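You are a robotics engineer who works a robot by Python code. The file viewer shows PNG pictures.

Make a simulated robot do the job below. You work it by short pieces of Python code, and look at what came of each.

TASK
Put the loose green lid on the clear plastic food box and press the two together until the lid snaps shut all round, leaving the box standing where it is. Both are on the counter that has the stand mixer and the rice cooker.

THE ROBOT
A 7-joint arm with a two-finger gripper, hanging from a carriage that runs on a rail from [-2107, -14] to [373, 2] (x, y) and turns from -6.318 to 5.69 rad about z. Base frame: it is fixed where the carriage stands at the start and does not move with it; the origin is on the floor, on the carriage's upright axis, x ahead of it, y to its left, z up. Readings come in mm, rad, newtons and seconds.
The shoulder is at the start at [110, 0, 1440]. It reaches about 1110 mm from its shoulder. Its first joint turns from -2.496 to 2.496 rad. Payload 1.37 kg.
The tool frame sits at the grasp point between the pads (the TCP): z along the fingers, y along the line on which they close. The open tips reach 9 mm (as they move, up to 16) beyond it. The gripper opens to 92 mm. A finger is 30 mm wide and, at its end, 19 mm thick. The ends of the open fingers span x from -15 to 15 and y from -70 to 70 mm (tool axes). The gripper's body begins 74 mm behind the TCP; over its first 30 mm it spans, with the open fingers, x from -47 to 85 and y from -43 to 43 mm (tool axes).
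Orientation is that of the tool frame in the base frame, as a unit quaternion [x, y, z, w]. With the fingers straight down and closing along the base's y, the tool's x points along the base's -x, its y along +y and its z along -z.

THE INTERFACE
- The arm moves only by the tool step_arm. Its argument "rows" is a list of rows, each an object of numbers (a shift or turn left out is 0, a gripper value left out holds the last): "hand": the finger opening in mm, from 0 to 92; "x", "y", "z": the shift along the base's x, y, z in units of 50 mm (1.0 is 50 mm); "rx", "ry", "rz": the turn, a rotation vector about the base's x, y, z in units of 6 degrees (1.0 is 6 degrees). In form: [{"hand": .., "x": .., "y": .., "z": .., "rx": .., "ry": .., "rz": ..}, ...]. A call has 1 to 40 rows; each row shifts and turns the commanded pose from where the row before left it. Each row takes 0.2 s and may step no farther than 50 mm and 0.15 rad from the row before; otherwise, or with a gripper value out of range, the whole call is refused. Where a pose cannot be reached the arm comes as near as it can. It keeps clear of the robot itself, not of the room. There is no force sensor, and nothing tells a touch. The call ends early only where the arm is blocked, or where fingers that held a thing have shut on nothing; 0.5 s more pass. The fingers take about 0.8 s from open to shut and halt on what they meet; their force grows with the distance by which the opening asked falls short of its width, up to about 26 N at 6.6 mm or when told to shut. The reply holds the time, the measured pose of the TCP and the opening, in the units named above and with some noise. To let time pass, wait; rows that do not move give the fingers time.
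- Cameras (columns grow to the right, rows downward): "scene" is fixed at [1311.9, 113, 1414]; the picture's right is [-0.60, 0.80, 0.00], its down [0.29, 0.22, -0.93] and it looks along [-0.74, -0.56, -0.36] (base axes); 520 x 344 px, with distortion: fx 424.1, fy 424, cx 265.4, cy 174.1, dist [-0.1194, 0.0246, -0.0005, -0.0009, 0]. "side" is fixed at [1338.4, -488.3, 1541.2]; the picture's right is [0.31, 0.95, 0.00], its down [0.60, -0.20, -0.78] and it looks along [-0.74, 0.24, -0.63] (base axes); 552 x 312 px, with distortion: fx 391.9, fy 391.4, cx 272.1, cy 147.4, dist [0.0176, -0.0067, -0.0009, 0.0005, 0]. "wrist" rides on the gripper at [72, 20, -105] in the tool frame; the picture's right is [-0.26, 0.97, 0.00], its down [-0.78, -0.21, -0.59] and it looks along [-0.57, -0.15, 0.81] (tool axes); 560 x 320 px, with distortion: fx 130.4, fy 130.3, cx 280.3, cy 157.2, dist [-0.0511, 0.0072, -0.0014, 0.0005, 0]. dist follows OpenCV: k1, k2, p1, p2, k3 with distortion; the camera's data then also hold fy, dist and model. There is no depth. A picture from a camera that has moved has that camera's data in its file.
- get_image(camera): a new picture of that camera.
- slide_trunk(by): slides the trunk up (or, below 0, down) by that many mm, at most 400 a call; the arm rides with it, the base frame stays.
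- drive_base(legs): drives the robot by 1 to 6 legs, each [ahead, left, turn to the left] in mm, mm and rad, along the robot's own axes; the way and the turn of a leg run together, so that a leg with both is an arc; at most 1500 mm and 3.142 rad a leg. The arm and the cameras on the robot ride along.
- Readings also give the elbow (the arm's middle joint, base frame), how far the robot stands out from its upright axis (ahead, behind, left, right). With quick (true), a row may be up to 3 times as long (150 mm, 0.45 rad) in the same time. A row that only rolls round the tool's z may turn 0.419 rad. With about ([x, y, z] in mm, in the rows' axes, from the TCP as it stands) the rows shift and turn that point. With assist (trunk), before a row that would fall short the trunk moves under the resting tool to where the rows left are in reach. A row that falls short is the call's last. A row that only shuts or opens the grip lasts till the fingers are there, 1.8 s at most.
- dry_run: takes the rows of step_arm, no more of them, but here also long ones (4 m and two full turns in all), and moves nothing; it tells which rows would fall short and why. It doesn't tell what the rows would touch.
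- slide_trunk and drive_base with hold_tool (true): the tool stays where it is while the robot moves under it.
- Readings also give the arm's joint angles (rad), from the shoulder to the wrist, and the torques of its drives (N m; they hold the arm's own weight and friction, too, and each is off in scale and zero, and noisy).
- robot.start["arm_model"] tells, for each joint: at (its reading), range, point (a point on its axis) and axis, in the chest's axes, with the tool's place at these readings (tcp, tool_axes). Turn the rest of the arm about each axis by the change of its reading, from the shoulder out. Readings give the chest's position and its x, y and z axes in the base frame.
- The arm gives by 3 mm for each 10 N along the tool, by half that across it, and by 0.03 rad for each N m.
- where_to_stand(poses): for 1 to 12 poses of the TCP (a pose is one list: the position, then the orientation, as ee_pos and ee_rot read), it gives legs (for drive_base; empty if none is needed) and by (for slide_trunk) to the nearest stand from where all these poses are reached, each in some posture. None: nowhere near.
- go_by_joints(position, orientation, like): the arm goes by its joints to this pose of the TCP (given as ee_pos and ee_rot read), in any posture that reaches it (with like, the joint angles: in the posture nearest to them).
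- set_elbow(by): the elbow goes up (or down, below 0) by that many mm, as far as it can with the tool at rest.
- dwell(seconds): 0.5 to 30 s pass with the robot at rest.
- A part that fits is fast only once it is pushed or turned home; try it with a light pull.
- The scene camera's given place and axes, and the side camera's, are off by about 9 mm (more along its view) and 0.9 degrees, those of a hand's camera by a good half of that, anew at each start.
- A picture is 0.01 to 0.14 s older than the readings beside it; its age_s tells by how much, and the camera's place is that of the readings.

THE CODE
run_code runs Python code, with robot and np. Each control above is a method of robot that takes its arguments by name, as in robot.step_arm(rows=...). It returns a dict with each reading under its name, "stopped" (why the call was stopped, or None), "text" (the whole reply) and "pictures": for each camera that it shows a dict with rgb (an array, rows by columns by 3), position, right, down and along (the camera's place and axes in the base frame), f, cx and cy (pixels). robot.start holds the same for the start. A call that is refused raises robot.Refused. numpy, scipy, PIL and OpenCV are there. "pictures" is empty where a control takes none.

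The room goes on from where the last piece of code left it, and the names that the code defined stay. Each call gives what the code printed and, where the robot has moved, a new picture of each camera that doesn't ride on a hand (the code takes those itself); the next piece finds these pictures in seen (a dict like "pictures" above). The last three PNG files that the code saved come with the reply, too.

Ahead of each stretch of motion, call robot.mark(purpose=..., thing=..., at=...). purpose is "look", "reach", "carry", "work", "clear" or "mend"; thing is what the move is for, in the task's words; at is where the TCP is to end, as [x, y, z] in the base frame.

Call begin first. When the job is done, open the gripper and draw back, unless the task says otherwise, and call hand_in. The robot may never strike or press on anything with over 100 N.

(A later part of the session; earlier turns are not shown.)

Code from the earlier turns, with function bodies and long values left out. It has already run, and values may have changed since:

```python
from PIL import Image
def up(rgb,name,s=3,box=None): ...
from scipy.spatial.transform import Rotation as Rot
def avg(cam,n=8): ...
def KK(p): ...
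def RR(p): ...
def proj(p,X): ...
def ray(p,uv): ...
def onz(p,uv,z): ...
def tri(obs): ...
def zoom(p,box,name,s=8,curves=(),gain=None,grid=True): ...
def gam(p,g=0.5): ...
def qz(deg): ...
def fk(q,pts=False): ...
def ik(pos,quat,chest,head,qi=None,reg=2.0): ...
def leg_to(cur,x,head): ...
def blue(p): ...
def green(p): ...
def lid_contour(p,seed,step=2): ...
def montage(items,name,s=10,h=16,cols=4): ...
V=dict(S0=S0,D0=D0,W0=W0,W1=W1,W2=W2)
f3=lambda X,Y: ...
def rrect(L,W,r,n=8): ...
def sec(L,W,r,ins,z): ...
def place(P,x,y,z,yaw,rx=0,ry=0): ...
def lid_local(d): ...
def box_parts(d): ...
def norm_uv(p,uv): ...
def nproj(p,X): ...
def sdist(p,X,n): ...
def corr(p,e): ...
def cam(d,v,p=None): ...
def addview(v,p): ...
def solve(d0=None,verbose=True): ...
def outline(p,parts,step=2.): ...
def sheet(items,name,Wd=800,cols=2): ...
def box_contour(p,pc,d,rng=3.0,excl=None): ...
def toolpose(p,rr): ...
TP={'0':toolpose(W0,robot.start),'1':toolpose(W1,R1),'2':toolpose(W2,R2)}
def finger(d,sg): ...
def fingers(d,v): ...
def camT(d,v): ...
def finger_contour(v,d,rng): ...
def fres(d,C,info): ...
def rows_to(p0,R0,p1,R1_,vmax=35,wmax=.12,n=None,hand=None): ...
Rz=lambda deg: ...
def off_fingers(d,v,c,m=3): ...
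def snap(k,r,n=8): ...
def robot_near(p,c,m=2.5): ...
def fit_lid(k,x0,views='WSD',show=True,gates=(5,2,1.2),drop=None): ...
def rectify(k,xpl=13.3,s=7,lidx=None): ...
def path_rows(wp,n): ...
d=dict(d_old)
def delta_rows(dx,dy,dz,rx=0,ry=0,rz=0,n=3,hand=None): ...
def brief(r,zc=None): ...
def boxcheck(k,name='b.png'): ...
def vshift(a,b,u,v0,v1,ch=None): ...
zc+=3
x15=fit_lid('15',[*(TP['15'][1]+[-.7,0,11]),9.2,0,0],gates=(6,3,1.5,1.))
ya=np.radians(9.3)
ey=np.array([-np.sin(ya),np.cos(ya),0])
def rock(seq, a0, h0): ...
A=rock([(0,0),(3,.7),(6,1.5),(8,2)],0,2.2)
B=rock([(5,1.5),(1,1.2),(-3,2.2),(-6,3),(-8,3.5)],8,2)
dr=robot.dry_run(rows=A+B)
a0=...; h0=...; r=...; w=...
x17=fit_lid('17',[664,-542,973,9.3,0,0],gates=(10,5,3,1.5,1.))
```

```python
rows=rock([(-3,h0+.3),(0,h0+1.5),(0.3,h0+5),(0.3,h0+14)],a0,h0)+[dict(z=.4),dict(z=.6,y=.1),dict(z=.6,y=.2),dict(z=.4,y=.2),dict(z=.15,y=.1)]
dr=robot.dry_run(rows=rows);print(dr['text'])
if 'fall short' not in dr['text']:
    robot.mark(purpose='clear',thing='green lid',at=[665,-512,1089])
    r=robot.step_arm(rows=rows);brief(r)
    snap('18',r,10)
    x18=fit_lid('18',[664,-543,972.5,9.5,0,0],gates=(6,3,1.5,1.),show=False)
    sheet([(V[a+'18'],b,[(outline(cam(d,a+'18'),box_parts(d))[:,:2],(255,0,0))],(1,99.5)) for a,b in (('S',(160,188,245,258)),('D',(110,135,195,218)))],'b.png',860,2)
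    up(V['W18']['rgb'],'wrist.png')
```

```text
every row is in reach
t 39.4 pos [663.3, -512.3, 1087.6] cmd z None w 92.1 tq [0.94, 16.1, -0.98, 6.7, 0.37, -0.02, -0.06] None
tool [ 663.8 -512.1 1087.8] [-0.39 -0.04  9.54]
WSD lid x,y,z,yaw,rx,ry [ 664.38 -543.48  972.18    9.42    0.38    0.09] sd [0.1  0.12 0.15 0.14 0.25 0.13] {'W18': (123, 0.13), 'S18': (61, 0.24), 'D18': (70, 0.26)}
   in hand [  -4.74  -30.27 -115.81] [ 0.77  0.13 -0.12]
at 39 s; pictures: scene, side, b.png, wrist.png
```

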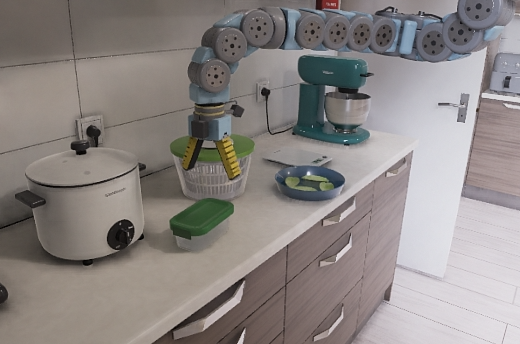

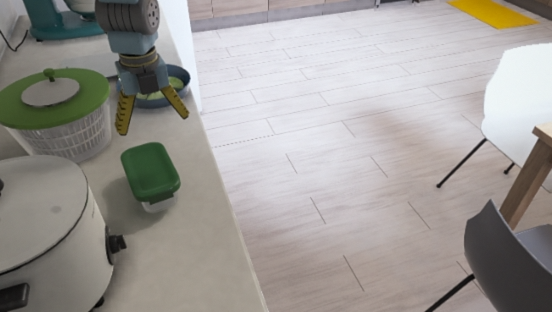

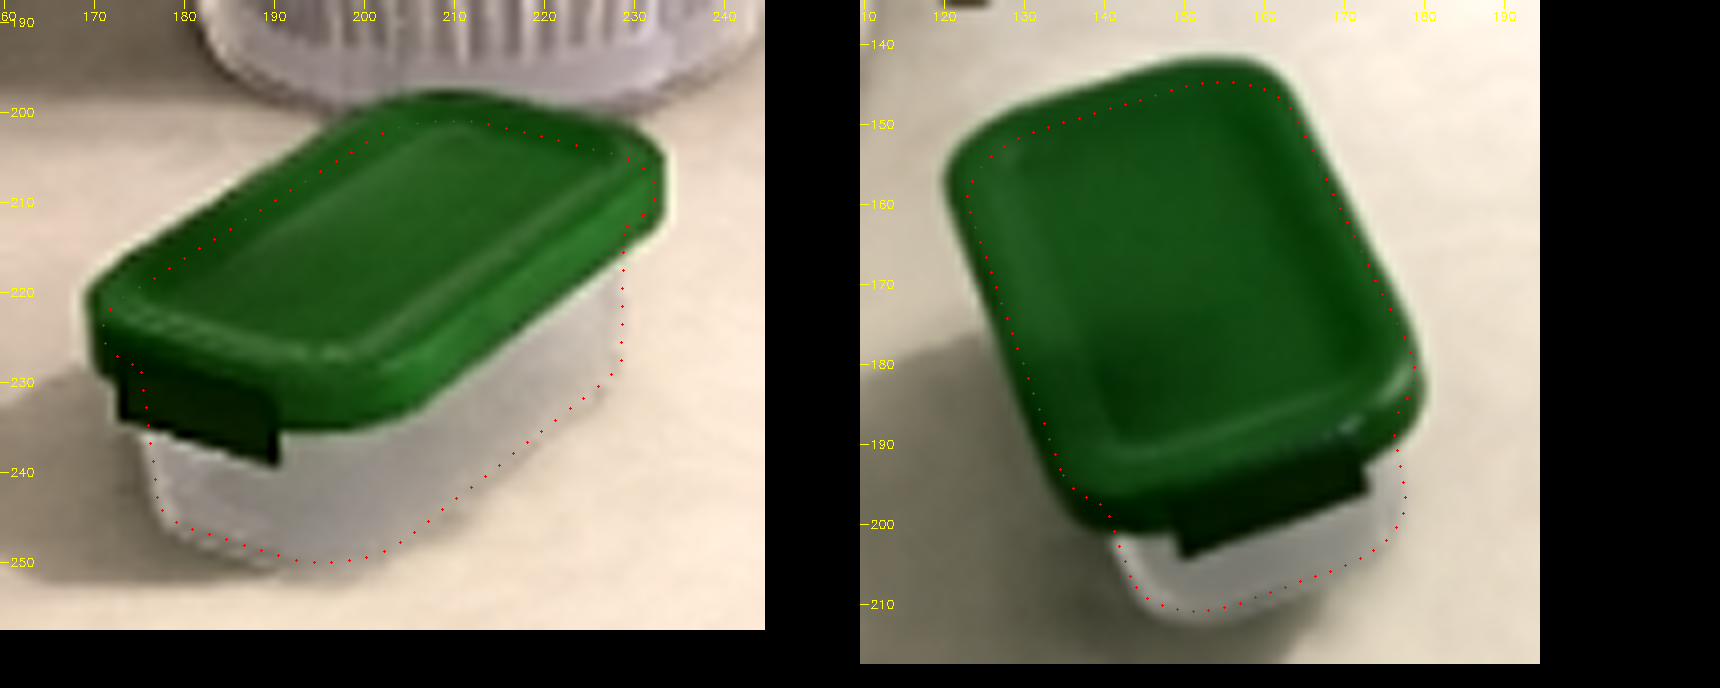

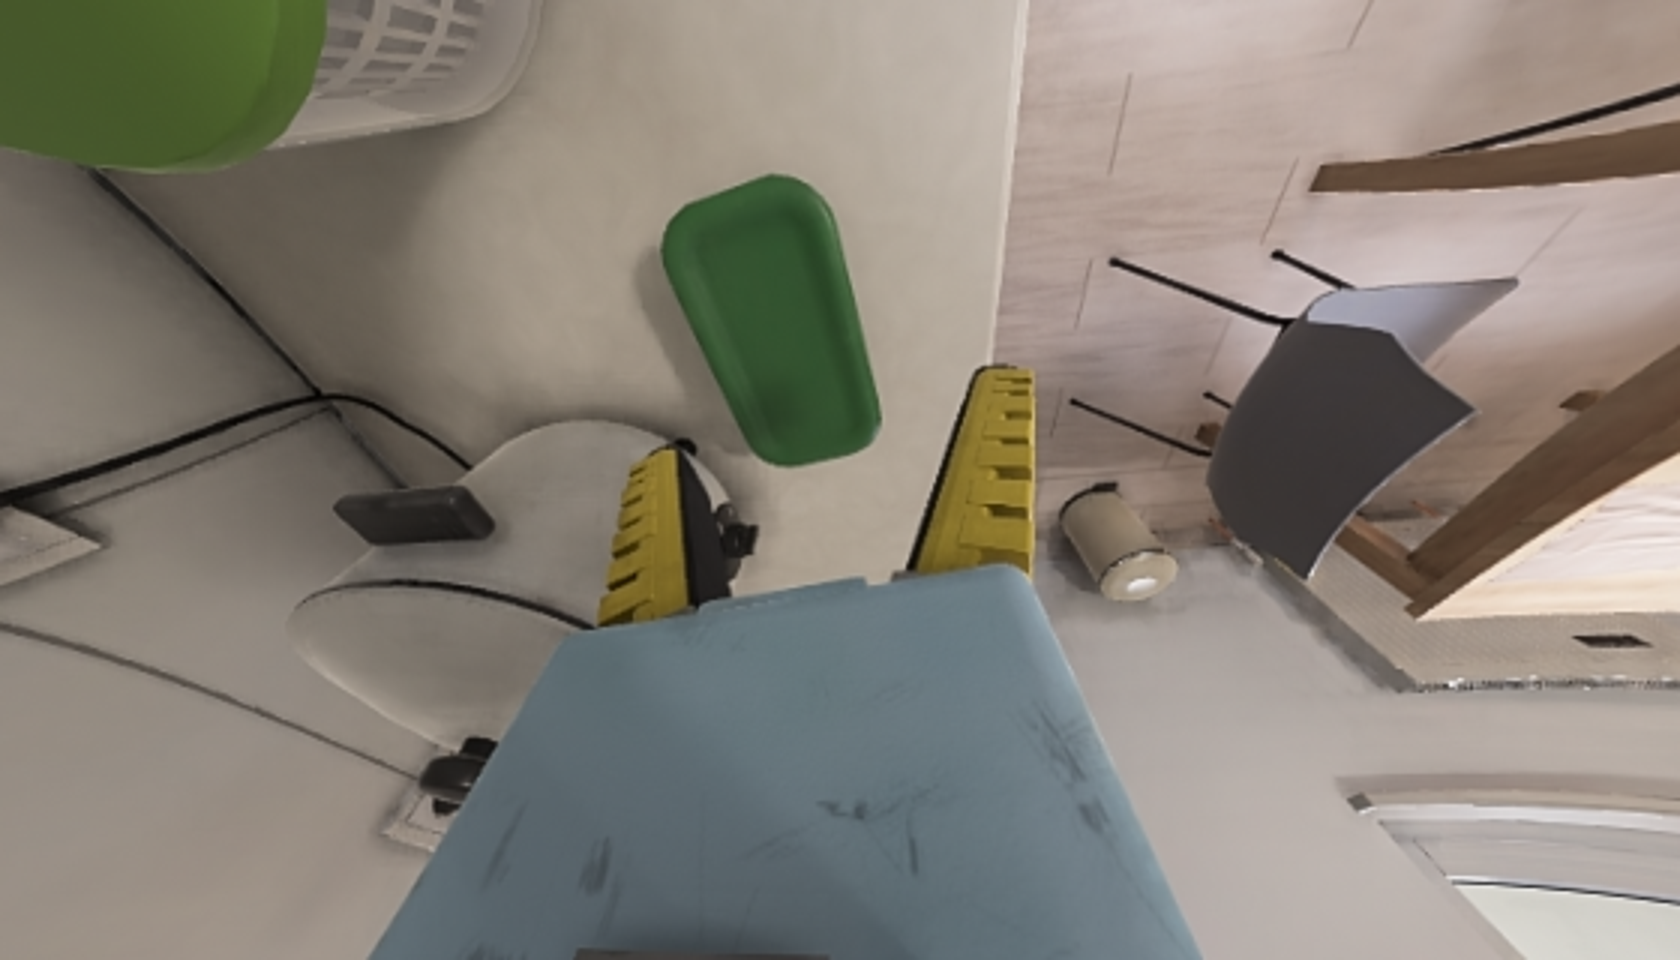

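Request:
hand_in()

```text
Handed in.
```

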